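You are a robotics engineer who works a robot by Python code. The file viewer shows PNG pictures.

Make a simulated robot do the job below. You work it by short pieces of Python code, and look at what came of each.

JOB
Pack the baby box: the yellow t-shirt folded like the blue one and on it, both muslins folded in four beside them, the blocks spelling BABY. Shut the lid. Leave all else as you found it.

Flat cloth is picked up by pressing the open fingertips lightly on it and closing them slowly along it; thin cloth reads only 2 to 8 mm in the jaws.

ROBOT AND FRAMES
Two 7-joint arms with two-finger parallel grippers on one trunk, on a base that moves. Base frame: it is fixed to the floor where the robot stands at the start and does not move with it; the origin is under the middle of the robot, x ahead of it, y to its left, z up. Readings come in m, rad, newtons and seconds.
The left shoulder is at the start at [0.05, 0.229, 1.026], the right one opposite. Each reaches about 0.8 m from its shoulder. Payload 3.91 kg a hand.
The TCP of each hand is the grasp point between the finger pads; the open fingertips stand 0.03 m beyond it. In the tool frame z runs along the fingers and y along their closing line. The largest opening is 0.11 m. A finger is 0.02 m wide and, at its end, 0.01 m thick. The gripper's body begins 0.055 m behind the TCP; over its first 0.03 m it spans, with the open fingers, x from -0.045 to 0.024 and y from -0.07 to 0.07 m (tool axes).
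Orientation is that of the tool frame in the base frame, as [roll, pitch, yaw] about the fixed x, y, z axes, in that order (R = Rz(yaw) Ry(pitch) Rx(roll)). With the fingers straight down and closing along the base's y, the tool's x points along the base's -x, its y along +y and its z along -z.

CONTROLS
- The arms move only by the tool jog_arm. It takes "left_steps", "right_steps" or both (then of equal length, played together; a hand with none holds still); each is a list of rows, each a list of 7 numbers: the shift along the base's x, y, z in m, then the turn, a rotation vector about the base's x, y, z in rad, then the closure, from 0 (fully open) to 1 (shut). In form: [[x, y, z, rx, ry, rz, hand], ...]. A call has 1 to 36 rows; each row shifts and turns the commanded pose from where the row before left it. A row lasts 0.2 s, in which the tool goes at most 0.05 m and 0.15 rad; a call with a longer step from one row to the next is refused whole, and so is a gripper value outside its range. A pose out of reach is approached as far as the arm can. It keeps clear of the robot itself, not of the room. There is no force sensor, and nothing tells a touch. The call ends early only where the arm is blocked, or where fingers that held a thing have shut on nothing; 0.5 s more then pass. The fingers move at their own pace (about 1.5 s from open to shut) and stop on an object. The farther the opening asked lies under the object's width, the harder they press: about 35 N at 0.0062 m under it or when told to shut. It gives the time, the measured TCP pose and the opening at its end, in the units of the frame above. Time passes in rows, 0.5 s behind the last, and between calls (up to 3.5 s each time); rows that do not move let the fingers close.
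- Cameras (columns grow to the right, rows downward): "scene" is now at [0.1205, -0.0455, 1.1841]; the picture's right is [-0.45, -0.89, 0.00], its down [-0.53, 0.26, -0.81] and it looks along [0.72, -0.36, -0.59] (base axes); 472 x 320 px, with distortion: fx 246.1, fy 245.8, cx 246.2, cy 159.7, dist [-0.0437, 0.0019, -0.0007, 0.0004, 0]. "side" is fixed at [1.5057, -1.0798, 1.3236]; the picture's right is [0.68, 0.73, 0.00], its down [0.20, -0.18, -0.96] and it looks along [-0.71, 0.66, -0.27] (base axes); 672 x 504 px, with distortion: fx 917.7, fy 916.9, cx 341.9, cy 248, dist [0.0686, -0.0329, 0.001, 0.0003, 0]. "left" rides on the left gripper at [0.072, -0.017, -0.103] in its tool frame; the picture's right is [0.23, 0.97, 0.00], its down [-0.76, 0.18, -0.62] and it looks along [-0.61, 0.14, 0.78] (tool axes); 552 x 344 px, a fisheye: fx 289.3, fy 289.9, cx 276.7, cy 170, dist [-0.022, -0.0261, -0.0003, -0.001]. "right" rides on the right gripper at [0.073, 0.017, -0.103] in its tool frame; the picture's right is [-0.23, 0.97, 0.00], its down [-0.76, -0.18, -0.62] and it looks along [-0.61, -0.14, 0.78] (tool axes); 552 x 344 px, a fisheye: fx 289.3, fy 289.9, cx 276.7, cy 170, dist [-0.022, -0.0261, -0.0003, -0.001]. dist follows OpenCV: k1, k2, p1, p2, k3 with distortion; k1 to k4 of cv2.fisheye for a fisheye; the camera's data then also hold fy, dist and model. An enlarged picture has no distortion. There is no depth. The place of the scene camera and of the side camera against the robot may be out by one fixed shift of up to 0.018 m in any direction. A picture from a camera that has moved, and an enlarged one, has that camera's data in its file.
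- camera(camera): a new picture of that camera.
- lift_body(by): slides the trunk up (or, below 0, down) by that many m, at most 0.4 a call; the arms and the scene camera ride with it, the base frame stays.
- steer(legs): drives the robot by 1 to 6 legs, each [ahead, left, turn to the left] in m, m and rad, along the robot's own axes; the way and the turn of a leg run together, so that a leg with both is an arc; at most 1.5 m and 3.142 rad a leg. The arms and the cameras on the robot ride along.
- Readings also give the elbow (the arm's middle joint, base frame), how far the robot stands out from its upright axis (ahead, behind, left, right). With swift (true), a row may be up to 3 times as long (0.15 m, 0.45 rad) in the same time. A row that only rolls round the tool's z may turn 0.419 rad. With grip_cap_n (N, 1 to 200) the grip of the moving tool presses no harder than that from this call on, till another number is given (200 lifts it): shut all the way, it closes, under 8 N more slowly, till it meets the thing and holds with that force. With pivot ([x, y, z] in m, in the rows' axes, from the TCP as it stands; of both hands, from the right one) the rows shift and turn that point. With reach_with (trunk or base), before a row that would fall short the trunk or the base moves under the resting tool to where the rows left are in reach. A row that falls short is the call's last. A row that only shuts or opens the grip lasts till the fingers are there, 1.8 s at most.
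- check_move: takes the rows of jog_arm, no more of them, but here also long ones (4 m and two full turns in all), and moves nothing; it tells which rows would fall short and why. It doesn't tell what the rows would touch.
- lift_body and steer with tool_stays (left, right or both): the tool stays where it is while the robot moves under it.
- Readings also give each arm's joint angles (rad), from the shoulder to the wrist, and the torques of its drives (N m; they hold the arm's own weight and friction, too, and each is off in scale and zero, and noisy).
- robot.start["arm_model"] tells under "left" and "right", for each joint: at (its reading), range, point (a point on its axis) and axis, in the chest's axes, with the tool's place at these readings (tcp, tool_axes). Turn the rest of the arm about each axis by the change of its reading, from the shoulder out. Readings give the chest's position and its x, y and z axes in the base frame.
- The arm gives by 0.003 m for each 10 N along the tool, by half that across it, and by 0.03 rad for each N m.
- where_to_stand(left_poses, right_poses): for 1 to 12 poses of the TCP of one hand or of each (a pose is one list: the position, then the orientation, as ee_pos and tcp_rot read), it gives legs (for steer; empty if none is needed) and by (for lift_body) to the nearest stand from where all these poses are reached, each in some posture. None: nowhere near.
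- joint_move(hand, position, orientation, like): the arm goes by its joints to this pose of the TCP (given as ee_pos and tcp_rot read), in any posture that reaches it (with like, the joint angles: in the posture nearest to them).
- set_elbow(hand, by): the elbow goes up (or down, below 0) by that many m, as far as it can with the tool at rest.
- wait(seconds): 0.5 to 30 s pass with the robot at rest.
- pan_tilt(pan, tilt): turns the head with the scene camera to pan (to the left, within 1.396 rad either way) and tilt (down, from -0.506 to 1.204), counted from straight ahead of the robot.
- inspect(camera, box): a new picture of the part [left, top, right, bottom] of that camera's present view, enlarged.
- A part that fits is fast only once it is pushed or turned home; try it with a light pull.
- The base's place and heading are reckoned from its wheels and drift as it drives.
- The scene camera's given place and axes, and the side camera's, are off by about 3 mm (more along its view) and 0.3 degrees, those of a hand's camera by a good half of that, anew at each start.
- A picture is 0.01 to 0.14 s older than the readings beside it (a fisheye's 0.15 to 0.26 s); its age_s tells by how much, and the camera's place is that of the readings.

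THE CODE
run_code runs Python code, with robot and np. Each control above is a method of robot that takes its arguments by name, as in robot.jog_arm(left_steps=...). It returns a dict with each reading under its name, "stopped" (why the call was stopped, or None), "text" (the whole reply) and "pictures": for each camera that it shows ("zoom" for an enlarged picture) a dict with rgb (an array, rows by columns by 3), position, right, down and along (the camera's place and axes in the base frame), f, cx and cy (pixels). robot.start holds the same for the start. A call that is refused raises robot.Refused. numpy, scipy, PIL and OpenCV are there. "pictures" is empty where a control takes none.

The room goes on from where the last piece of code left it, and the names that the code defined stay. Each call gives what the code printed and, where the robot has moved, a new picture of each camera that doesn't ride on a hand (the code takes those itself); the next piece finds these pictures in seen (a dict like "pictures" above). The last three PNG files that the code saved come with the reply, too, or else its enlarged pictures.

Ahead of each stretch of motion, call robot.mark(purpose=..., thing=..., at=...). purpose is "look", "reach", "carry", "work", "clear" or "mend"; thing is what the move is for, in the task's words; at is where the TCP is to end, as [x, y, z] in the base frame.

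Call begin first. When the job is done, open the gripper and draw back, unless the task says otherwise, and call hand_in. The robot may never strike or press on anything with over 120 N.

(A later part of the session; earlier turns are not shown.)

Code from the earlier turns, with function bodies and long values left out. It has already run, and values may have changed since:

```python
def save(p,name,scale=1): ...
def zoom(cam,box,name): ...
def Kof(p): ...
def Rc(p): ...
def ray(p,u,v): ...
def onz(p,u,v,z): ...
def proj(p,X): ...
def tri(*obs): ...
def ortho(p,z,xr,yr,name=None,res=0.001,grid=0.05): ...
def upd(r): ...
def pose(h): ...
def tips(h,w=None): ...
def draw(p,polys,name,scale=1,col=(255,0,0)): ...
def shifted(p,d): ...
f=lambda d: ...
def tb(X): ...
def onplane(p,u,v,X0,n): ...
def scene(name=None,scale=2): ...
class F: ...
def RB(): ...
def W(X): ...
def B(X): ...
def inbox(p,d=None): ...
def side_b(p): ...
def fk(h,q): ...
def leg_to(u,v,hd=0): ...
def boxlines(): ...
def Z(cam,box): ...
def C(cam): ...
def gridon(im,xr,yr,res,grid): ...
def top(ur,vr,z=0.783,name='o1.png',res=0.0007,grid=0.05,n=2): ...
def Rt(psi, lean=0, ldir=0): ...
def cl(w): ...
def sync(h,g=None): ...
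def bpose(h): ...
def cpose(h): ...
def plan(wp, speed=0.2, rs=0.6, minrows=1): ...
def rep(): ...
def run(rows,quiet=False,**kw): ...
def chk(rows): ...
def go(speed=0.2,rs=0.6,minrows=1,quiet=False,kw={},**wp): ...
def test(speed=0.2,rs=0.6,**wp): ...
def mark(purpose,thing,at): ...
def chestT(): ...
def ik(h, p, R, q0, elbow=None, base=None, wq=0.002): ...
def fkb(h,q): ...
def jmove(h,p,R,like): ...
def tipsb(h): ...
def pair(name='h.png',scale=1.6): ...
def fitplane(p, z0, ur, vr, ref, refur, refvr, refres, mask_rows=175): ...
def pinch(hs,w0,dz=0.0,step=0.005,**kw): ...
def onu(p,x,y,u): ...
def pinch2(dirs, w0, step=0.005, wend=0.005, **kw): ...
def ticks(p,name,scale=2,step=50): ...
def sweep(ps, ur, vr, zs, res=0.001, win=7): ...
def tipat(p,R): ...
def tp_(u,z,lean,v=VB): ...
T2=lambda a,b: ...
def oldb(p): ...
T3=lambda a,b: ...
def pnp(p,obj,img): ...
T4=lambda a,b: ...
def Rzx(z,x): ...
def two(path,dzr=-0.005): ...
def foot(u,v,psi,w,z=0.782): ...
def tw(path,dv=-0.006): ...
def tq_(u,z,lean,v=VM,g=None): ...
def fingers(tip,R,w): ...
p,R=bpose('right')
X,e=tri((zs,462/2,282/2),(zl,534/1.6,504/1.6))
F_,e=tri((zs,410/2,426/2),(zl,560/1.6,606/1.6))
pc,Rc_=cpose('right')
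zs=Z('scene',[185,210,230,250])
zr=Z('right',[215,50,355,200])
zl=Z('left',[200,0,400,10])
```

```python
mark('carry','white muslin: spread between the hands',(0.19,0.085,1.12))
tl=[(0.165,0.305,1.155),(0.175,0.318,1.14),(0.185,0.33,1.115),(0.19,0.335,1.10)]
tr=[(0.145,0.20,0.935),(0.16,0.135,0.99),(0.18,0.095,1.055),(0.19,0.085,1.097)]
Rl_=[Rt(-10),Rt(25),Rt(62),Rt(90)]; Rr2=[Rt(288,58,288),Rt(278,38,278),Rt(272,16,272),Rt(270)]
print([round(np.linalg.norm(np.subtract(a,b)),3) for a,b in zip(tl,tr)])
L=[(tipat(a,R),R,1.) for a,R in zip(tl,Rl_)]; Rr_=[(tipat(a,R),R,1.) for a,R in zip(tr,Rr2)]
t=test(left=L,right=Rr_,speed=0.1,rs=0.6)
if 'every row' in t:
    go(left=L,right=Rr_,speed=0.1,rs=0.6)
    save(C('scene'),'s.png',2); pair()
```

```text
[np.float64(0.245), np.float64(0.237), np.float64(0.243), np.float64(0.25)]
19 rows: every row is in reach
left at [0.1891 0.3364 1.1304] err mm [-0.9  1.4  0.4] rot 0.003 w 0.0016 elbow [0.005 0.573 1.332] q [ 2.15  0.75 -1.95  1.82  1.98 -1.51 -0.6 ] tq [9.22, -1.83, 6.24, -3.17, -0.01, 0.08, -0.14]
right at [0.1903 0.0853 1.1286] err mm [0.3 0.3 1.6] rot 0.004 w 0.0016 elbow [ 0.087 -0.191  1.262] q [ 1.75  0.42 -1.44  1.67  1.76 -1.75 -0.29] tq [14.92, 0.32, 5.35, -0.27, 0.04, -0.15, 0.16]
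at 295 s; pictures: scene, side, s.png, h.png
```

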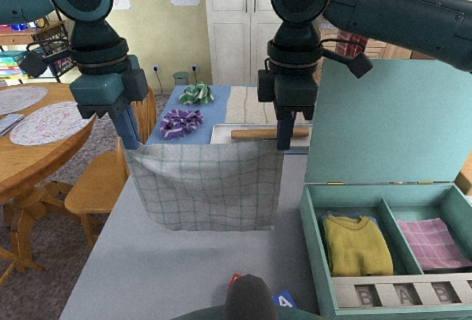

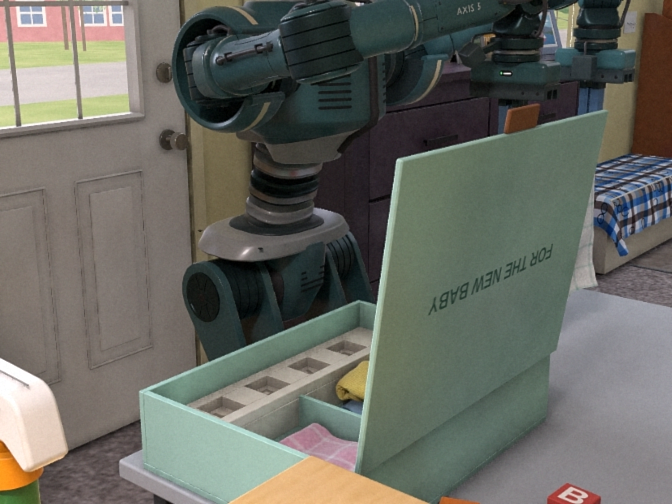

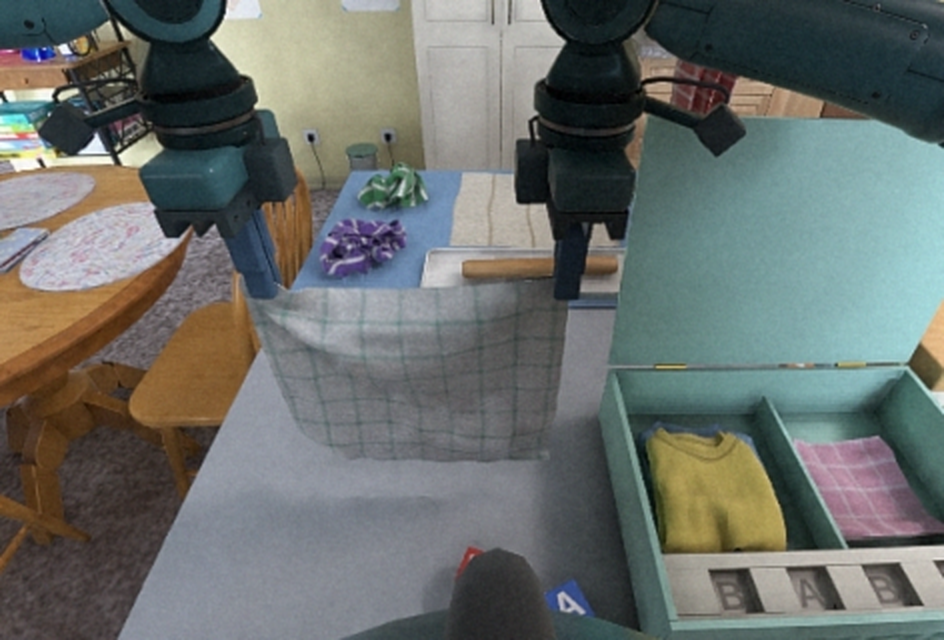

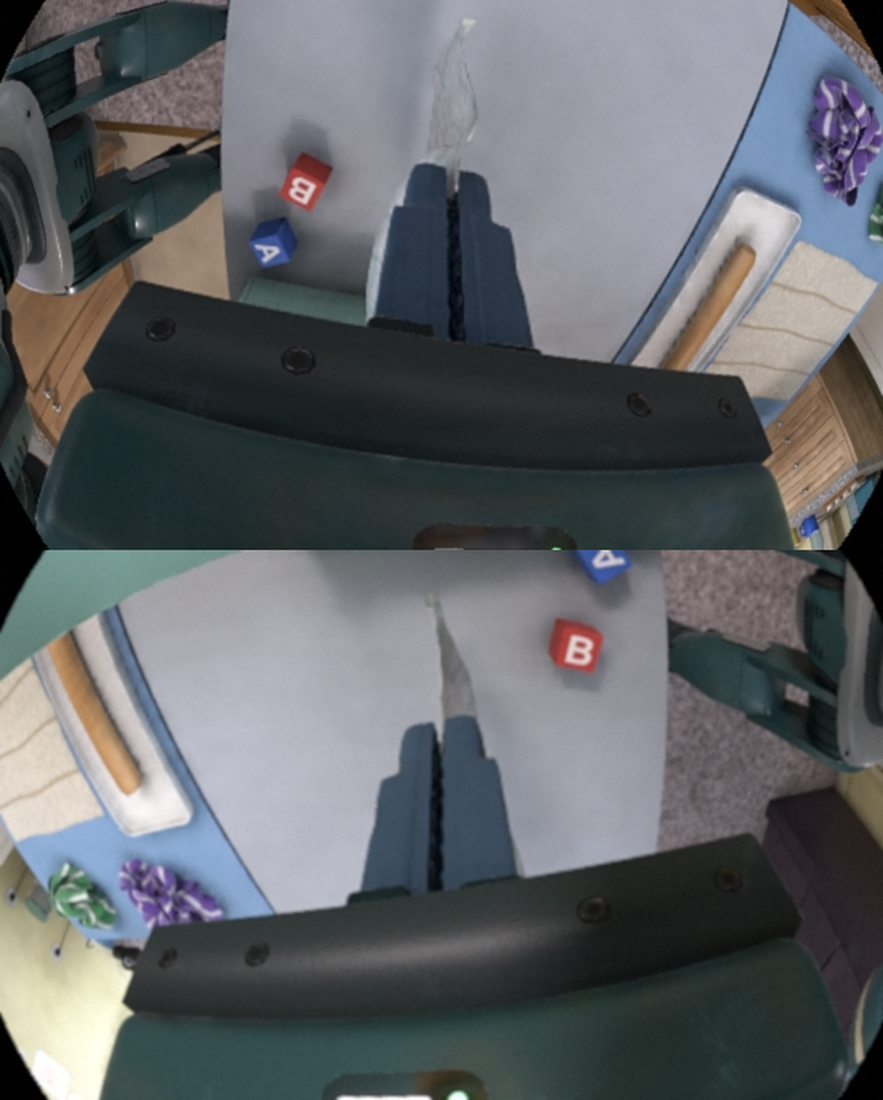

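```python
zs=Z('scene',[110,130,300,245]); save(zs,'s.png',2.2)
zl=Z('left',[230,0,350,120]); zr=Z('right',[220,0,340,120])
save({'rgb':np.concatenate([zl['rgb'],zr['rgb']],1)},'h.png',1)
```

```text
at 295 s; pictures: s.png, h.png
```

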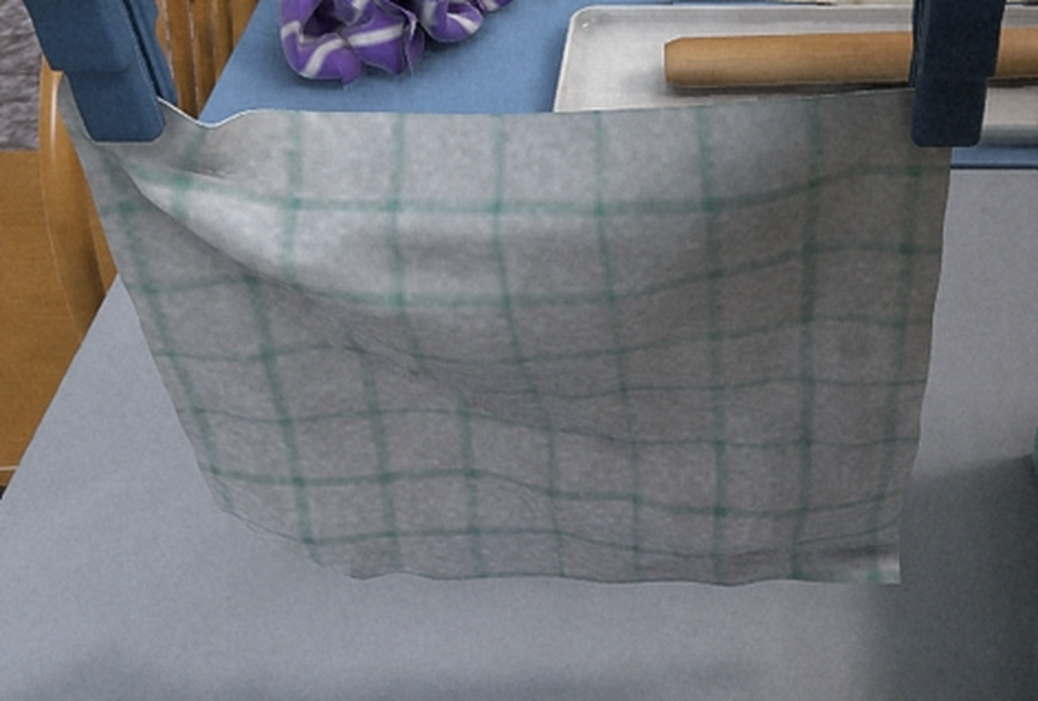

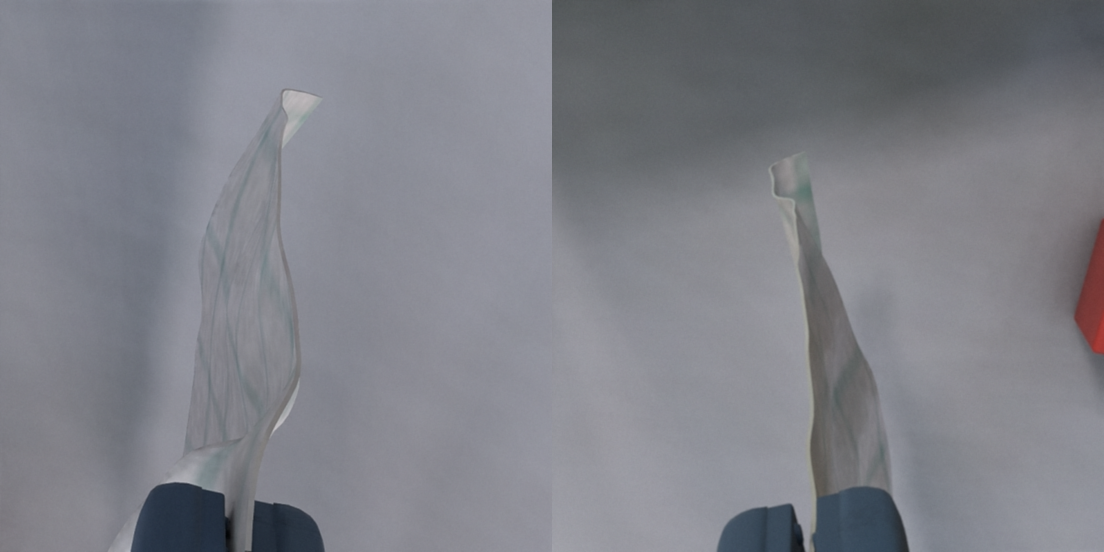

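```python
k=1/2.2
print('BR',tri((zs,899*k,583*k),(zr,804-552,152)))
print('BL bend',tri((zs,224*k,512*k),(zl,283,90)))
for x,y in((400,573),(560,578),(720,584),(352,578)): print(onu(zs,x*k,y*k,0.19).round(3))
print([onu(zs,x*k,y*k,0.19).round(3) for x,y in((62,75),(212,125),(300,111),(500,115),(700,106),(912,90))])
```

```text
BR (array([0.1927, 0.0801, 0.8385]), [0.0028, 0.0028])
BL bend (array([0.2003, 0.371 , 0.8829]), [0.0005, 0.0005])
[0.19  0.3   0.853]
[0.19  0.231 0.849]
[0.19  0.162 0.844]
[0.19  0.322 0.849]
[array([0.19 , 0.356, 1.118]), array([0.19 , 0.316, 1.099]), array([0.19 , 0.287, 1.104]), array([0.19 , 0.226, 1.103]), array([0.19 , 0.164, 1.106]), array([0.19 , 0.1  , 1.112])]
at 295 s; pictures: none, as the robot has not moved
```

```python
VL,VR=0.337,0.075
mark('work','white muslin: first fold',(0.145,0.075,0.825))
pth=two([(0.15,1.075,0),(0.125,1.048,0)],dzr=0.004)
t=test(**pth)
go(speed=0.07,**pth)
zs=Z('scene',[110,170,300,300]); save(zs,'s.png',2.2)
zl=Z('left',[230,0,350,120]); zr=Z('right',[220,0,340,120])
save({'rgb':np.concatenate([zl['rgb'],zr['rgb']],1)},'h.png',1)
```

```text
3 rows: every row is in reach
left at [0.124  0.3381 1.0793] err mm [-1.   1.1  1.3] rot 0.007 w 0.0016 elbow [-0.015  0.601  1.314] q [ 2.14  0.87 -2.01  2.13  1.88 -1.4  -0.43] tq [7.44, -2.11, 5.86, -3.42, -0.17, 0.01, -0.19]
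right at [0.1249 0.0749 1.0832] err mm [-0.1 -0.1  1.2] rot 0.005 w 0.0016 elbow [ 0.078 -0.22   1.238] q [ 1.68  0.52 -1.46  1.99  1.72 -1.68 -0.09] tq [12.79, 0.9, 5.14, -0.23, 0.06, -0.2, 0.11]
at 298 s; pictures: scene, side, s.png, h.png
```

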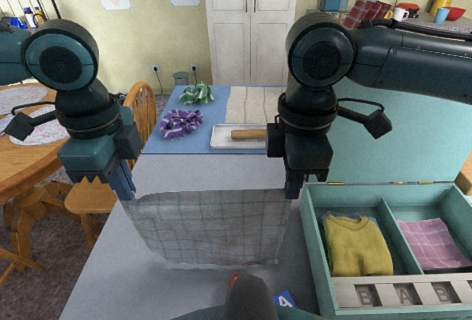

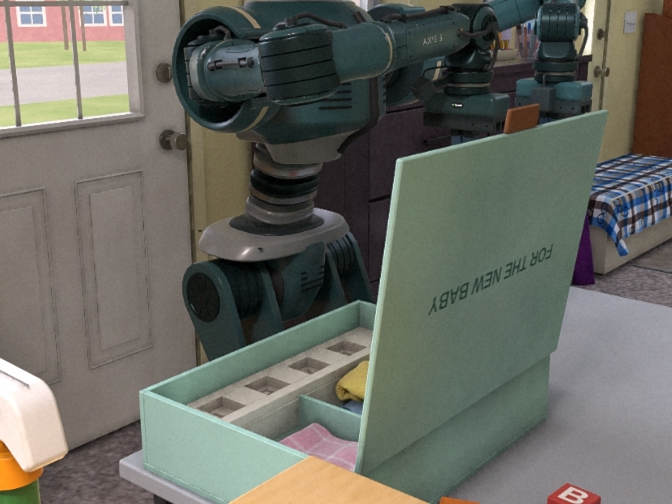

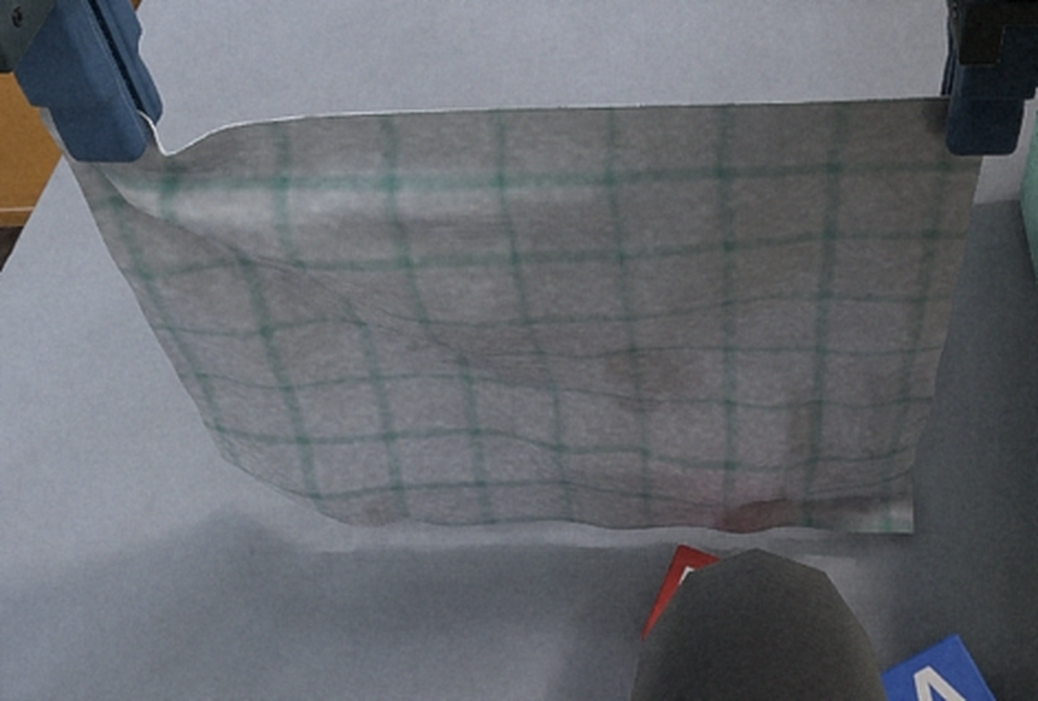

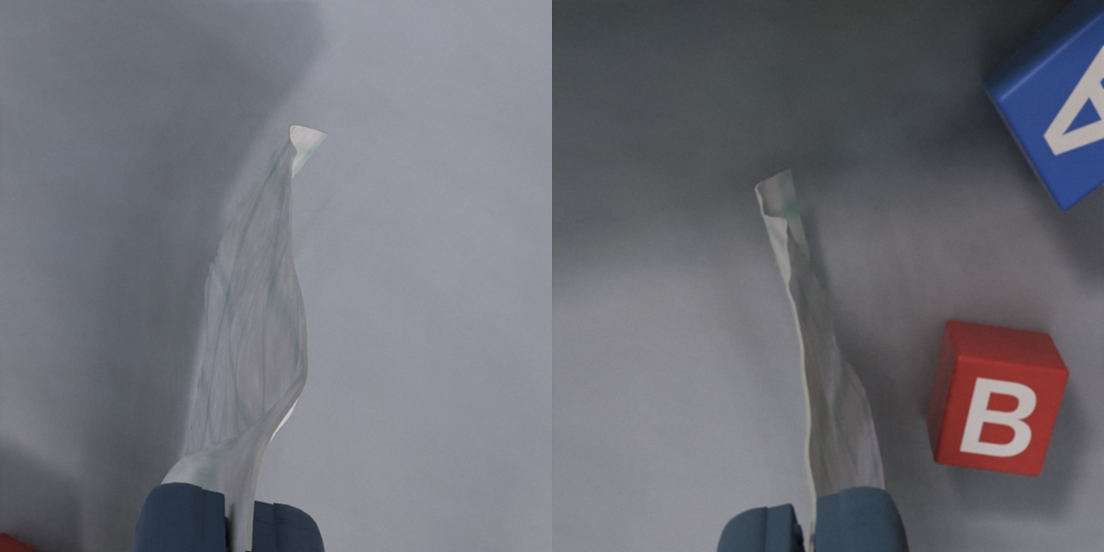

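```python
def two2(pl,pr):
    return dict(left=[(tipat((u,VL,z),Rt(90,l,180)),Rt(90,l,180)) for u,z,l in pl],right=[(tipat((u,VR,z),Rt(270,l,180)),Rt(270,l,180)) for u,z,l in pr])
pth=two2([(0.095,1.042,0),(0.105,1.026,0),(0.155,1.012,2),(0.205,0.975,7)],[(0.125,1.048,0),(0.128,1.038,0),(0.155,1.018,2),(0.205,0.979,7)])
t=test(**pth)
go(speed=0.06,**pth)
zs=Z('scene',[110,170,300,300]); save(zs,'s.png',2.2)
pair()
```

```text
5 rows: every row is in reach
left at [0.2007 0.3387 1.0056] err mm [-0.6  1.7  0.8] rot 0.004 w 0.0016 elbow [0.022 0.579 1.285] q [ 1.96  0.77 -2.09  1.94  1.63 -1.19 -0.46] tq [10.29, -0.96, 6.28, -2.36, -0.38, 0.1, -0.1]
right at [0.2015 0.075  1.0097] err mm [ 0.2 -0.   0.9] rot 0.002 w 0.0016 elbow [ 0.084 -0.211  1.206] q [ 1.57  0.49 -1.6   1.81  1.44 -1.52 -0.25] tq [14.98, 1.01, 5.53, 0.85, -0.2, -0.18, 0.13]
at 302 s; pictures: scene, side, s.png, h.png
```

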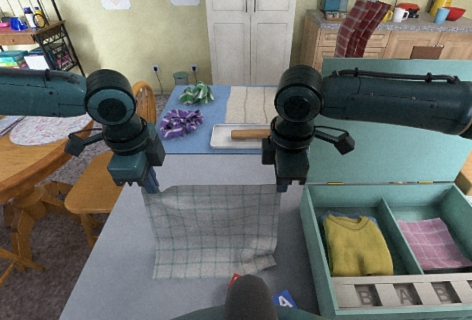

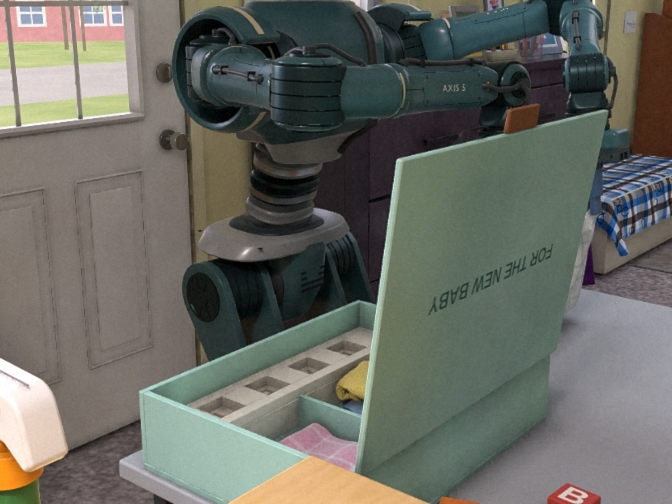

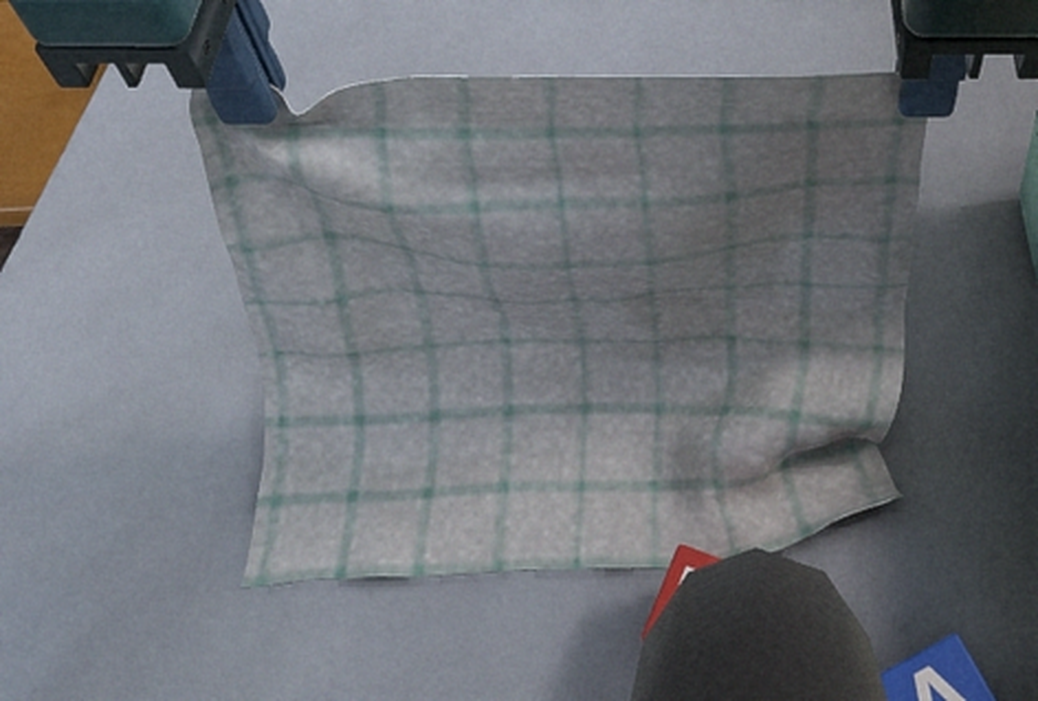

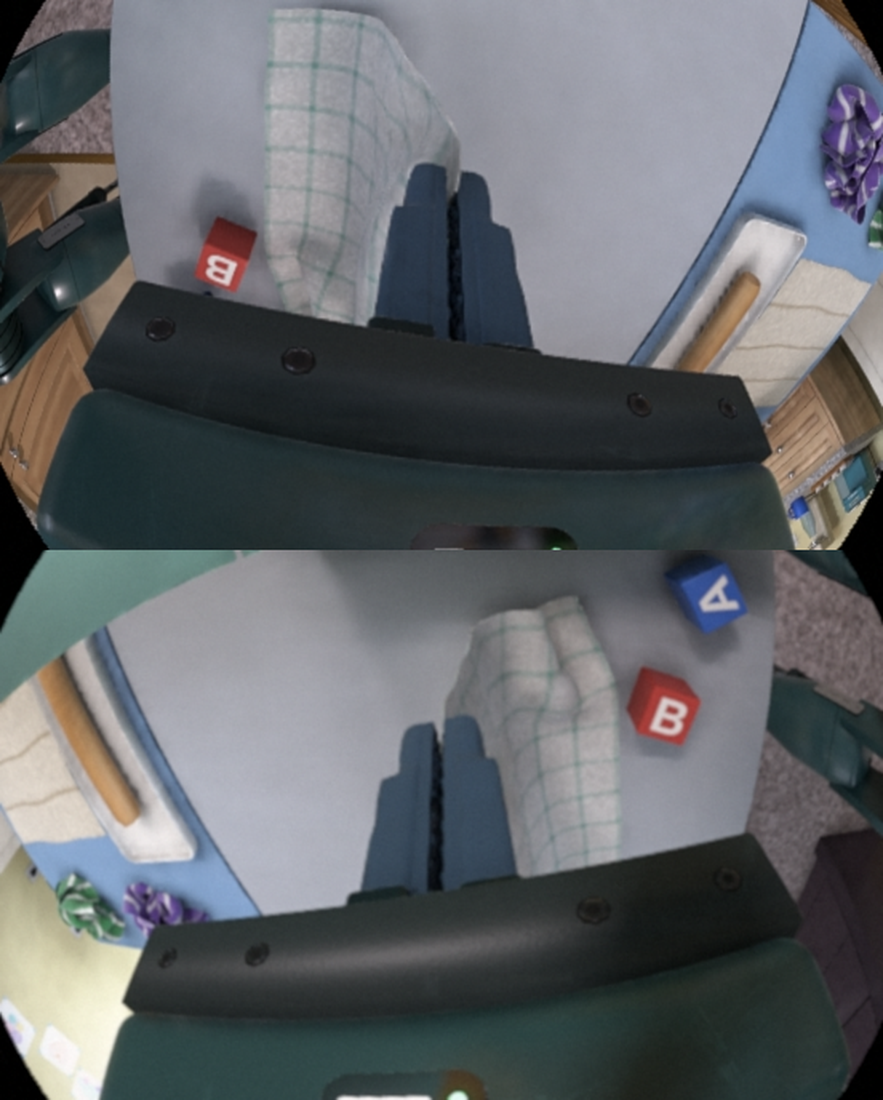

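```python
pth=two2([(0.255,0.94,12),(0.292,0.905,16)],[(0.257,0.944,12),(0.297,0.909,16)])
t=test(**pth)
go(speed=0.08,**pth)
top((0.05,0.35),(0.02,0.42),res=0.0005)
zr=Z('right',[250,0,460,200]); save(zr,'r.png',1.5)
```

```text
3 rows: every row is in reach
left at [0.2831 0.3387 0.9344] err mm [-0.6  1.7  0.6] rot 0.004 w 0.0016 elbow [0.057 0.546 1.246] q [ 1.77  0.64 -2.13  1.66  1.43 -0.98 -0.49] tq [12.45, -0.15, 6.17, -2.34, -0.32, 0.22, -0.1]
right at [0.2888 0.0749 0.9389] err mm [ 0.1 -0.1  1.1] rot 0.005 w 0.0016 elbow [ 0.092 -0.185  1.168] q [ 1.45  0.4  -1.67  1.52  1.2  -1.31 -0.39] tq [16.85, 0.66, 5.87, 1.63, -0.24, 0.0, 0.11]
at 304 s; pictures: scene, side, o1.png, r.png
```

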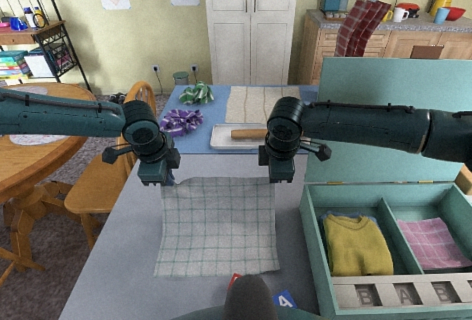

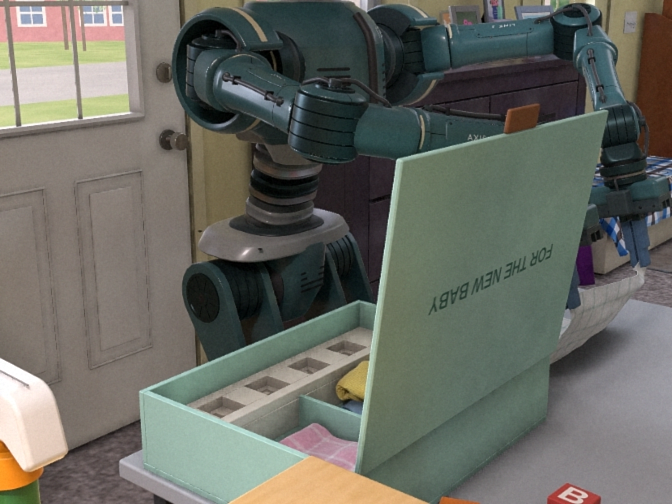

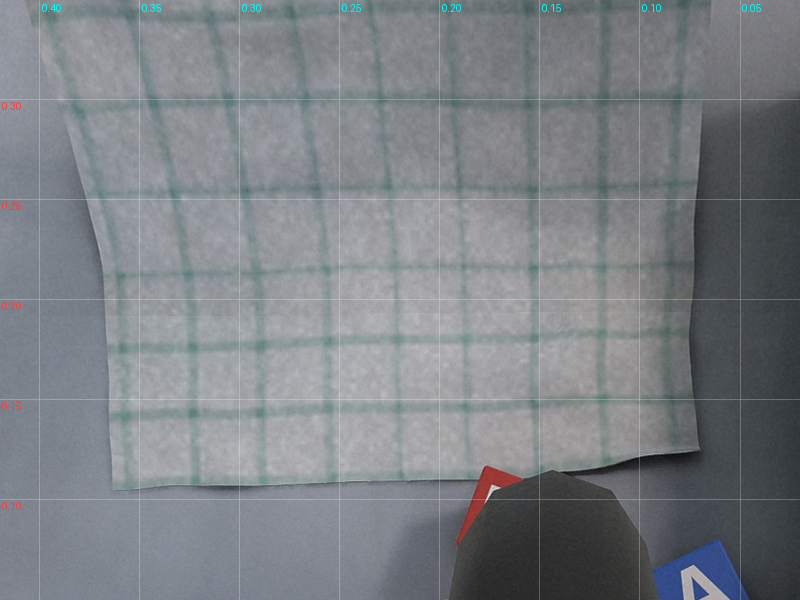

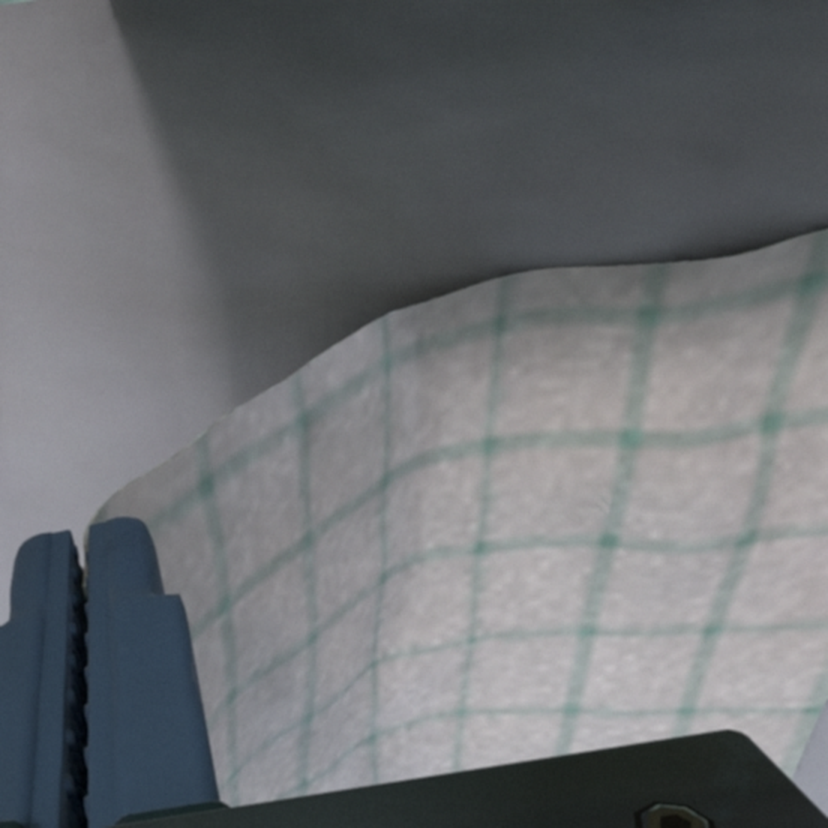

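```python
VL=0.340
pth=two2([(0.268,0.89,14),(0.215,0.872,16),(0.16,0.835,21),(0.128,0.797,25)],[(0.272,0.892,14),(0.218,0.874,16),(0.163,0.836,21),(0.131,0.797,25)])
t=test(**pth)
go(speed=[0.08,0.1,0.1,0.06],**pth)
top((0.05,0.35),(0.02,0.42),res=0.0005)
pair()
```

```text
6 rows: every row is in reach
left at [0.1145 0.341  0.825 ] err mm [-0.9  1.   0.8] rot 0.004 w 0.0016 elbow [0.013 0.596 1.154] q [ 1.38  0.84 -2.19  2.19  0.47 -1.1   0.21] tq [8.28, 0.19, 4.64, 1.36, -0.4, -0.06, -0.31]
right at [0.119  0.0752 0.8252] err mm [0.7 0.2 1. ] rot 0.005 w 0.0016 elbow [ 0.063 -0.208  1.095] q [ 1.19  0.48 -1.94  2.04  0.56 -1.36  0.26] tq [11.29, 0.18, 3.93, 3.69, -0.53, -0.37, 0.13]
at 307 s; pictures: scene, side, o1.png, h.png
```

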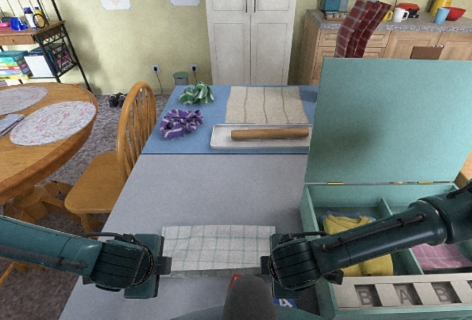

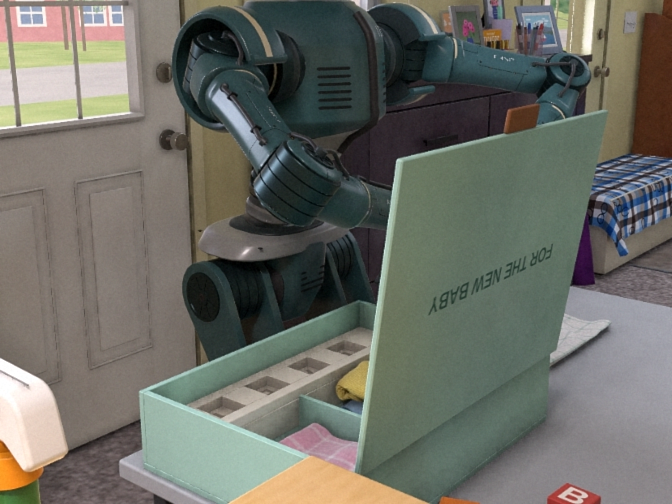

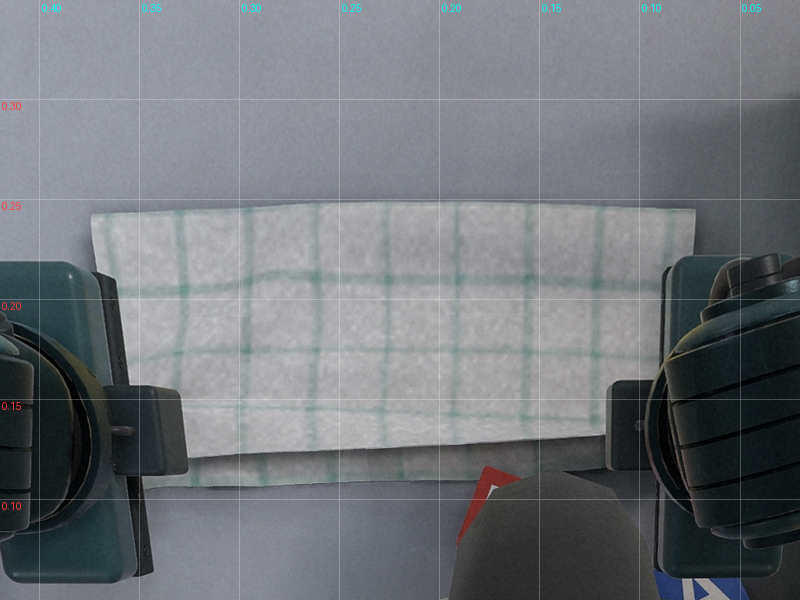

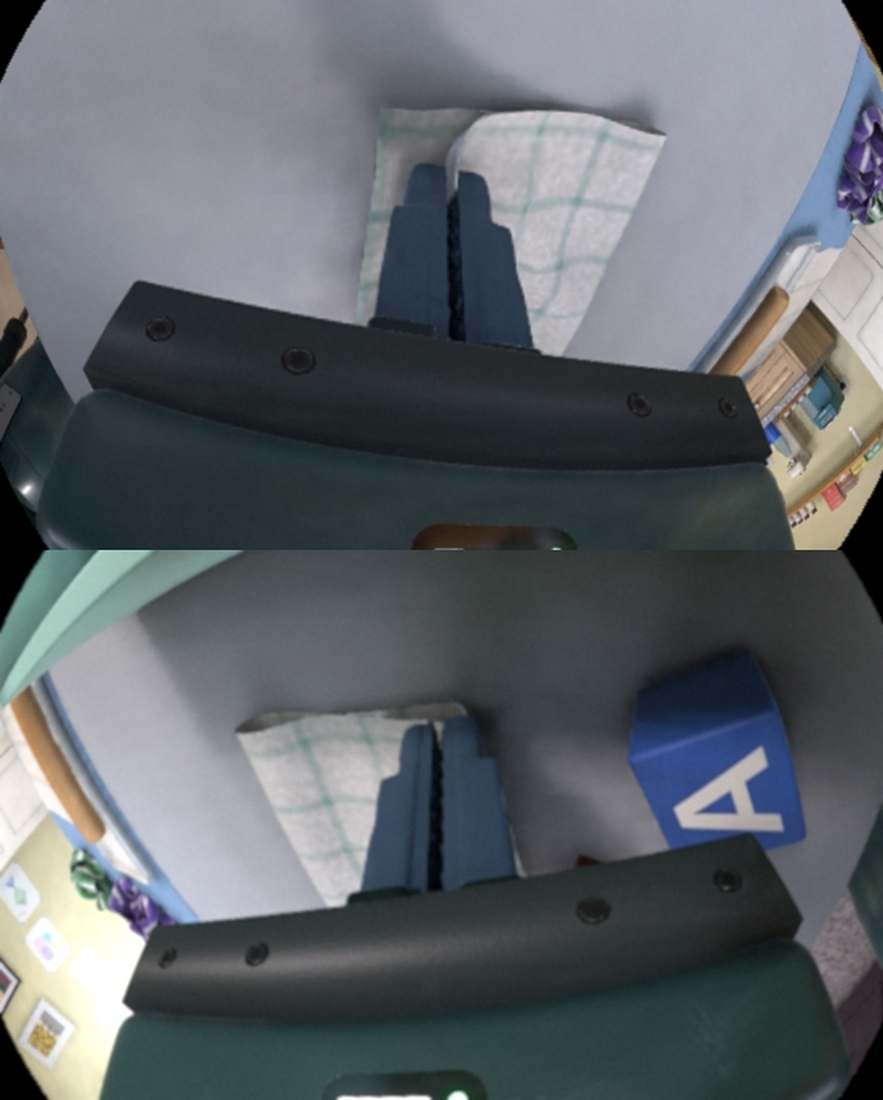

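```python
mark('clear','white muslin',(0.12,0.075,0.88))
g=cl(0.028)
go(left=[(None,None,g)],right=[(None,None,g)],minrows=2,quiet=True)
Rf=Rt(0,3,270)
L=[(tipat((0.112,VL,0.803),Rt(90,25,180)),Rt(90,25,180),g),(tipat((0.11,VL-0.005,0.85),Rt(85,18,180)),Rt(85,18,180),g),(np.array([0.17,0.27,0.92]),Rt(45,5,180),cl(0.035)),(np.array([0.225,0.16,0.90]),Rt(5,2,270),cl(0.04))]
Rr_=[(tipat((0.122,VR,0.806),Rt(270,25,180)),Rt(270,25,180),g),(tipat((0.118,VR,0.85),Rt(265,18,180)),Rt(265,18,180),g),(np.array([0.10,0.07,0.92]),Rt(225,10,180),cl(0.035)),(np.array([0.095,0.07,0.92]),Rt(185,8,180),cl(0.04))]
t=test(left=L,right=Rr_,speed=[0.05,0.12,0.18,0.18])
if 'every row' in t:
    mark('reach','white muslin: corners at its right end',(0.228,0.095,0.812))
    go(left=L,right=Rr_,speed=[0.05,0.12,0.18,0.18])
    zl=Z('left',[150,20,450,220]); zr=Z('right',[200,0,440,200]); save(zl,'l.png',1.6); save(zr,'r.png',1.6)
    top((0.05,0.35),(0.02,0.42),res=0.0005)
```

```text
16 rows: every row is in reach
left at [0.2238 0.161  0.9003] err mm [-1.2  1.   0.3] rot 0.008 w 0.0404 elbow [0.11  0.411 1.199] q [ 1.57  0.17 -1.95  1.4   1.62 -1.23 -1.83] tq [13.51, 0.16, 6.04, -1.51, -0.25, 0.08, -0.11]
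right at [0.0953 0.0702 0.9213] err mm [0.3 0.2 1.3] rot 0.007 w 0.0398 elbow [ 0.048 -0.228  1.088] q [ 1.12  0.56 -1.46  2.16  1.03 -1.67  1.47] tq [11.78, 0.19, 4.67, 3.48, -0.14, -0.09, 0.06]
at 312 s; pictures: scene, side, l.png, r.png, o1.png
```

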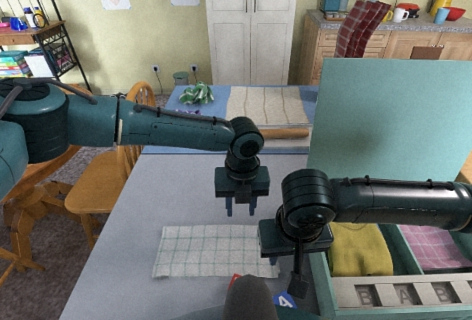

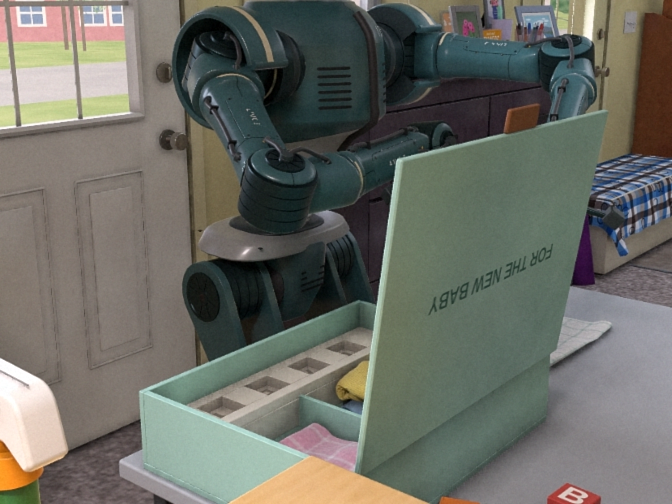

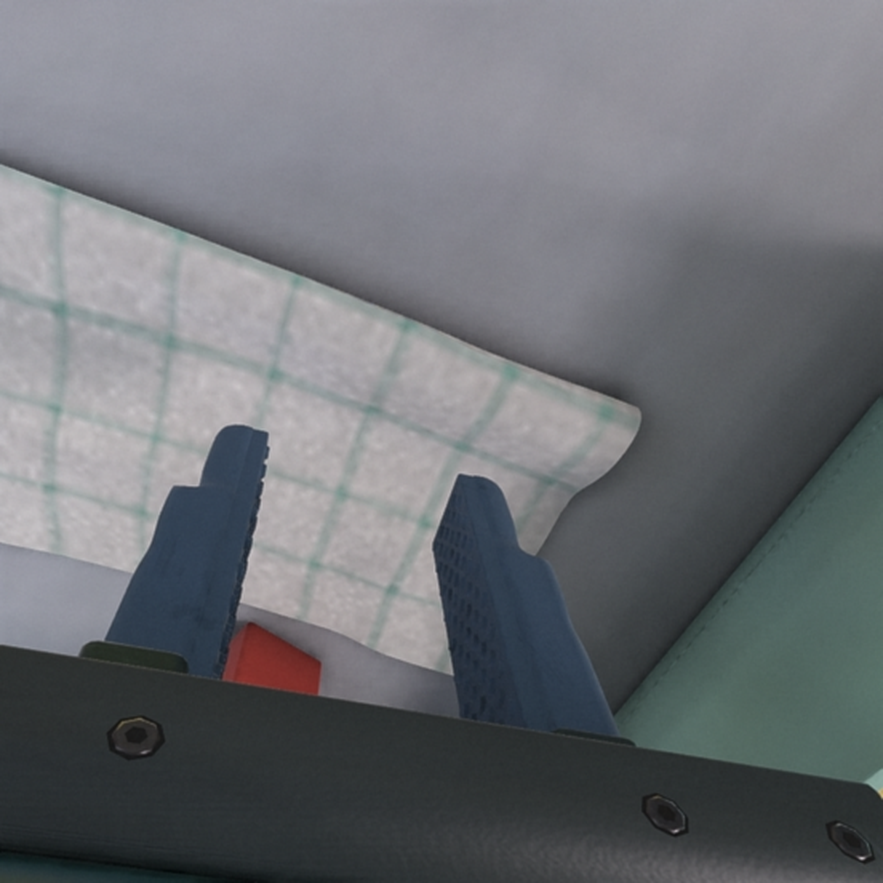

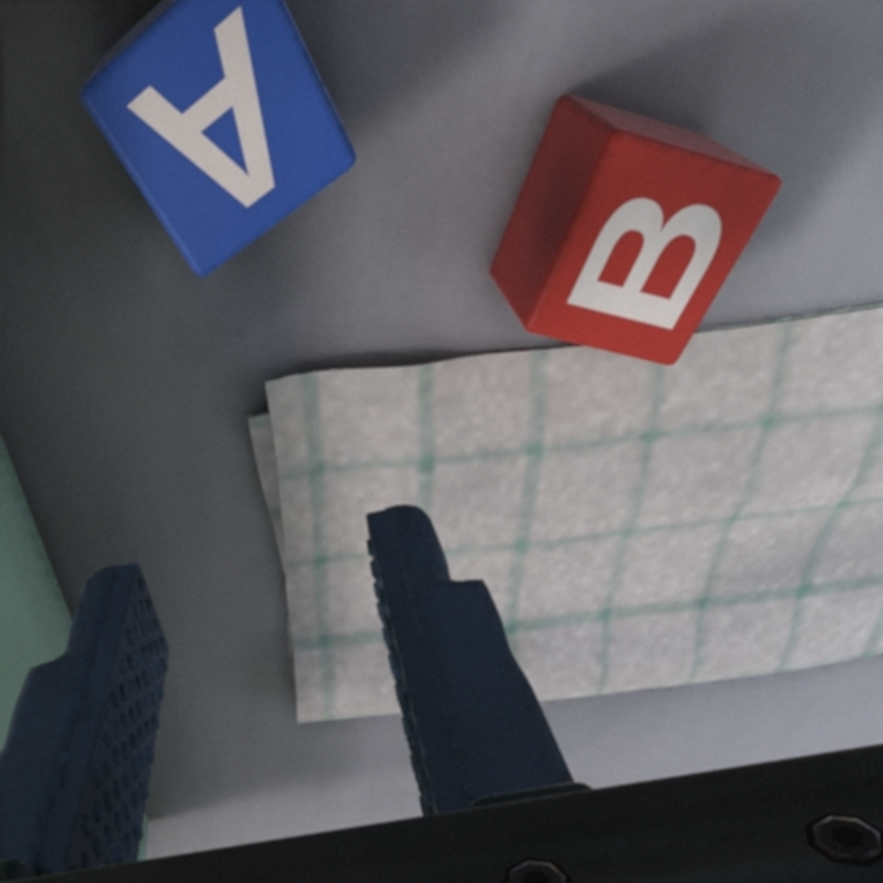

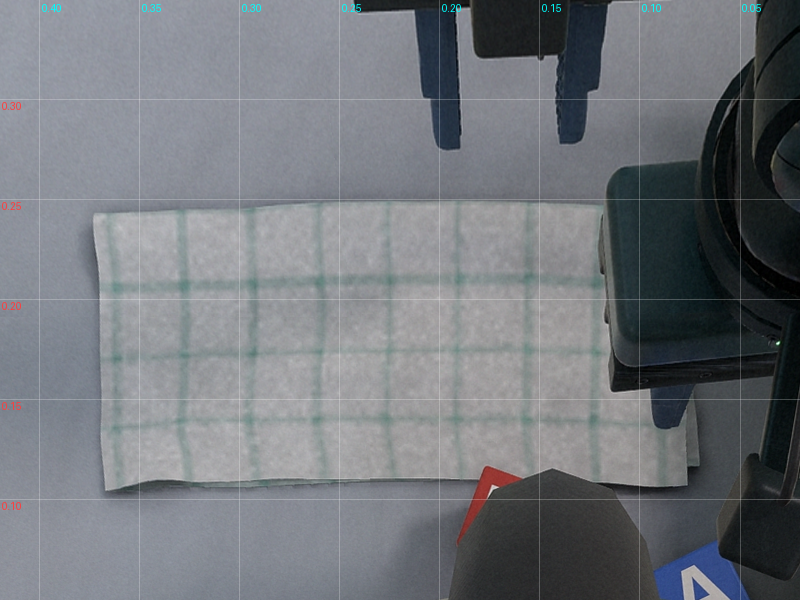

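```python
BLK_R=zr
im=ortho(zl,0.789,(0.17,0.28),(0.04,0.17),None,0.0002,0); gridon(im,(0.17,0.28),(0.04,0.17),0.0002,0.01).save('l.png')
im=ortho(zr,0.784,(0.08,0.26),(0.03,0.2),None,0.0003,0); gridon(im,(0.08,0.26),(0.03,0.2),0.0003,0.02).save('r.png')
print(tri((zl,641/1.6,411/1.6),(zr,298/1.6,722/1.6)))
```

```text
(array([0.2427, 0.0695, 0.792 ]), [0.0027, 0.0027])
at 312 s; pictures: l.png, r.png
```

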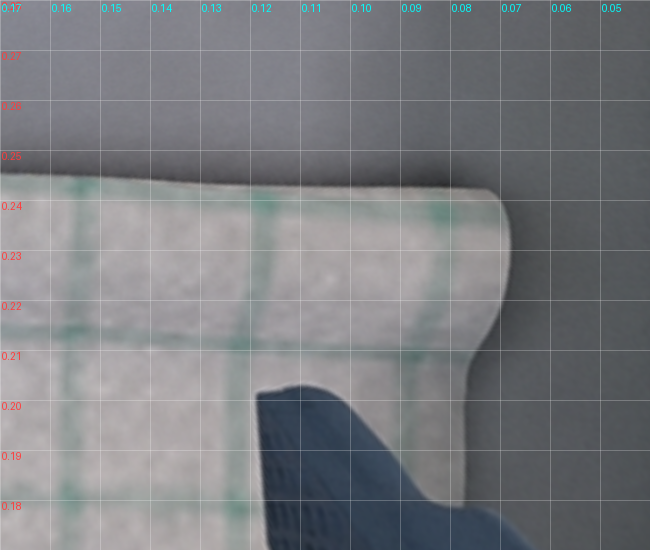

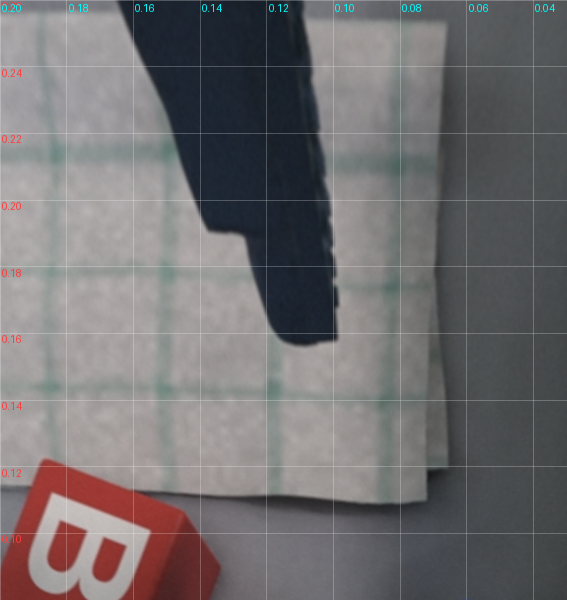

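```python
Rf=Rt(0,3,270); g=cl(0.04)
go(left=[(tipat((0.231,0.10,0.825),Rf),Rf,g),(tipat((0.232,0.0895,0.80),Rf),Rf,g),(tipat((0.232,0.0895,0.7785),Rf),Rf,g)],speed=[0.12,0.08,0.04])
a=Z('left',[170,40,390,220])
pinch2({'left':(0,1,0)},0.04)
b=Z('left',[170,40,390,220])
save({'rgb':np.concatenate([a['rgb'],b['rgb']],1)},'l.png',1)
zr=Z('right',[200,40,400,220]); save(zr,'r.png',1.6)
```

```text
left at [0.2314 0.0894 0.8123] err mm [-0.6  1.4  3.8] rot 0.005 w 0.04 elbow [0.096 0.315 1.13 ] q [ 1.34 -0.14 -1.99  0.94  1.59 -1.17 -2.02] tq [10.21, -1.42, 3.98, -1.43, -0.35, 0.54, -0.15]
right at [0.0951 0.0702 0.9213] err mm [0.1 0.2 1.3] rot 0.007 w 0.0398 elbow [ 0.048 -0.228  1.088] q [ 1.12  0.56 -1.46  2.16  1.03 -1.67  1.47] tq [10.4, 0.68, 4.28, 3.25, -0.08, -0.05, 0.05]
left at [0.2312 0.105  0.8118] err mm [-0.8 -0.5  3.3] rot 0.005 w 0.0106 elbow [0.099 0.331 1.132] q [ 1.35 -0.09 -1.99  1.01  1.57 -1.16 -2.  ] tq [9.66, 0.47, 3.09, -2.27, -0.28, -0.4, -0.21]
right at [0.0951 0.0698 0.9213] err mm [ 0.1 -0.2  1.3] rot 0.005 w 0.0398 elbow [ 0.048 -0.228  1.088] q [ 1.12  0.56 -1.46  2.16  1.03 -1.67  1.47] tq [11.18, 0.67, 4.48, 3.14, -0.06, -0.08, 0.1]
at 316 s; pictures: scene, side, l.png, r.png
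```

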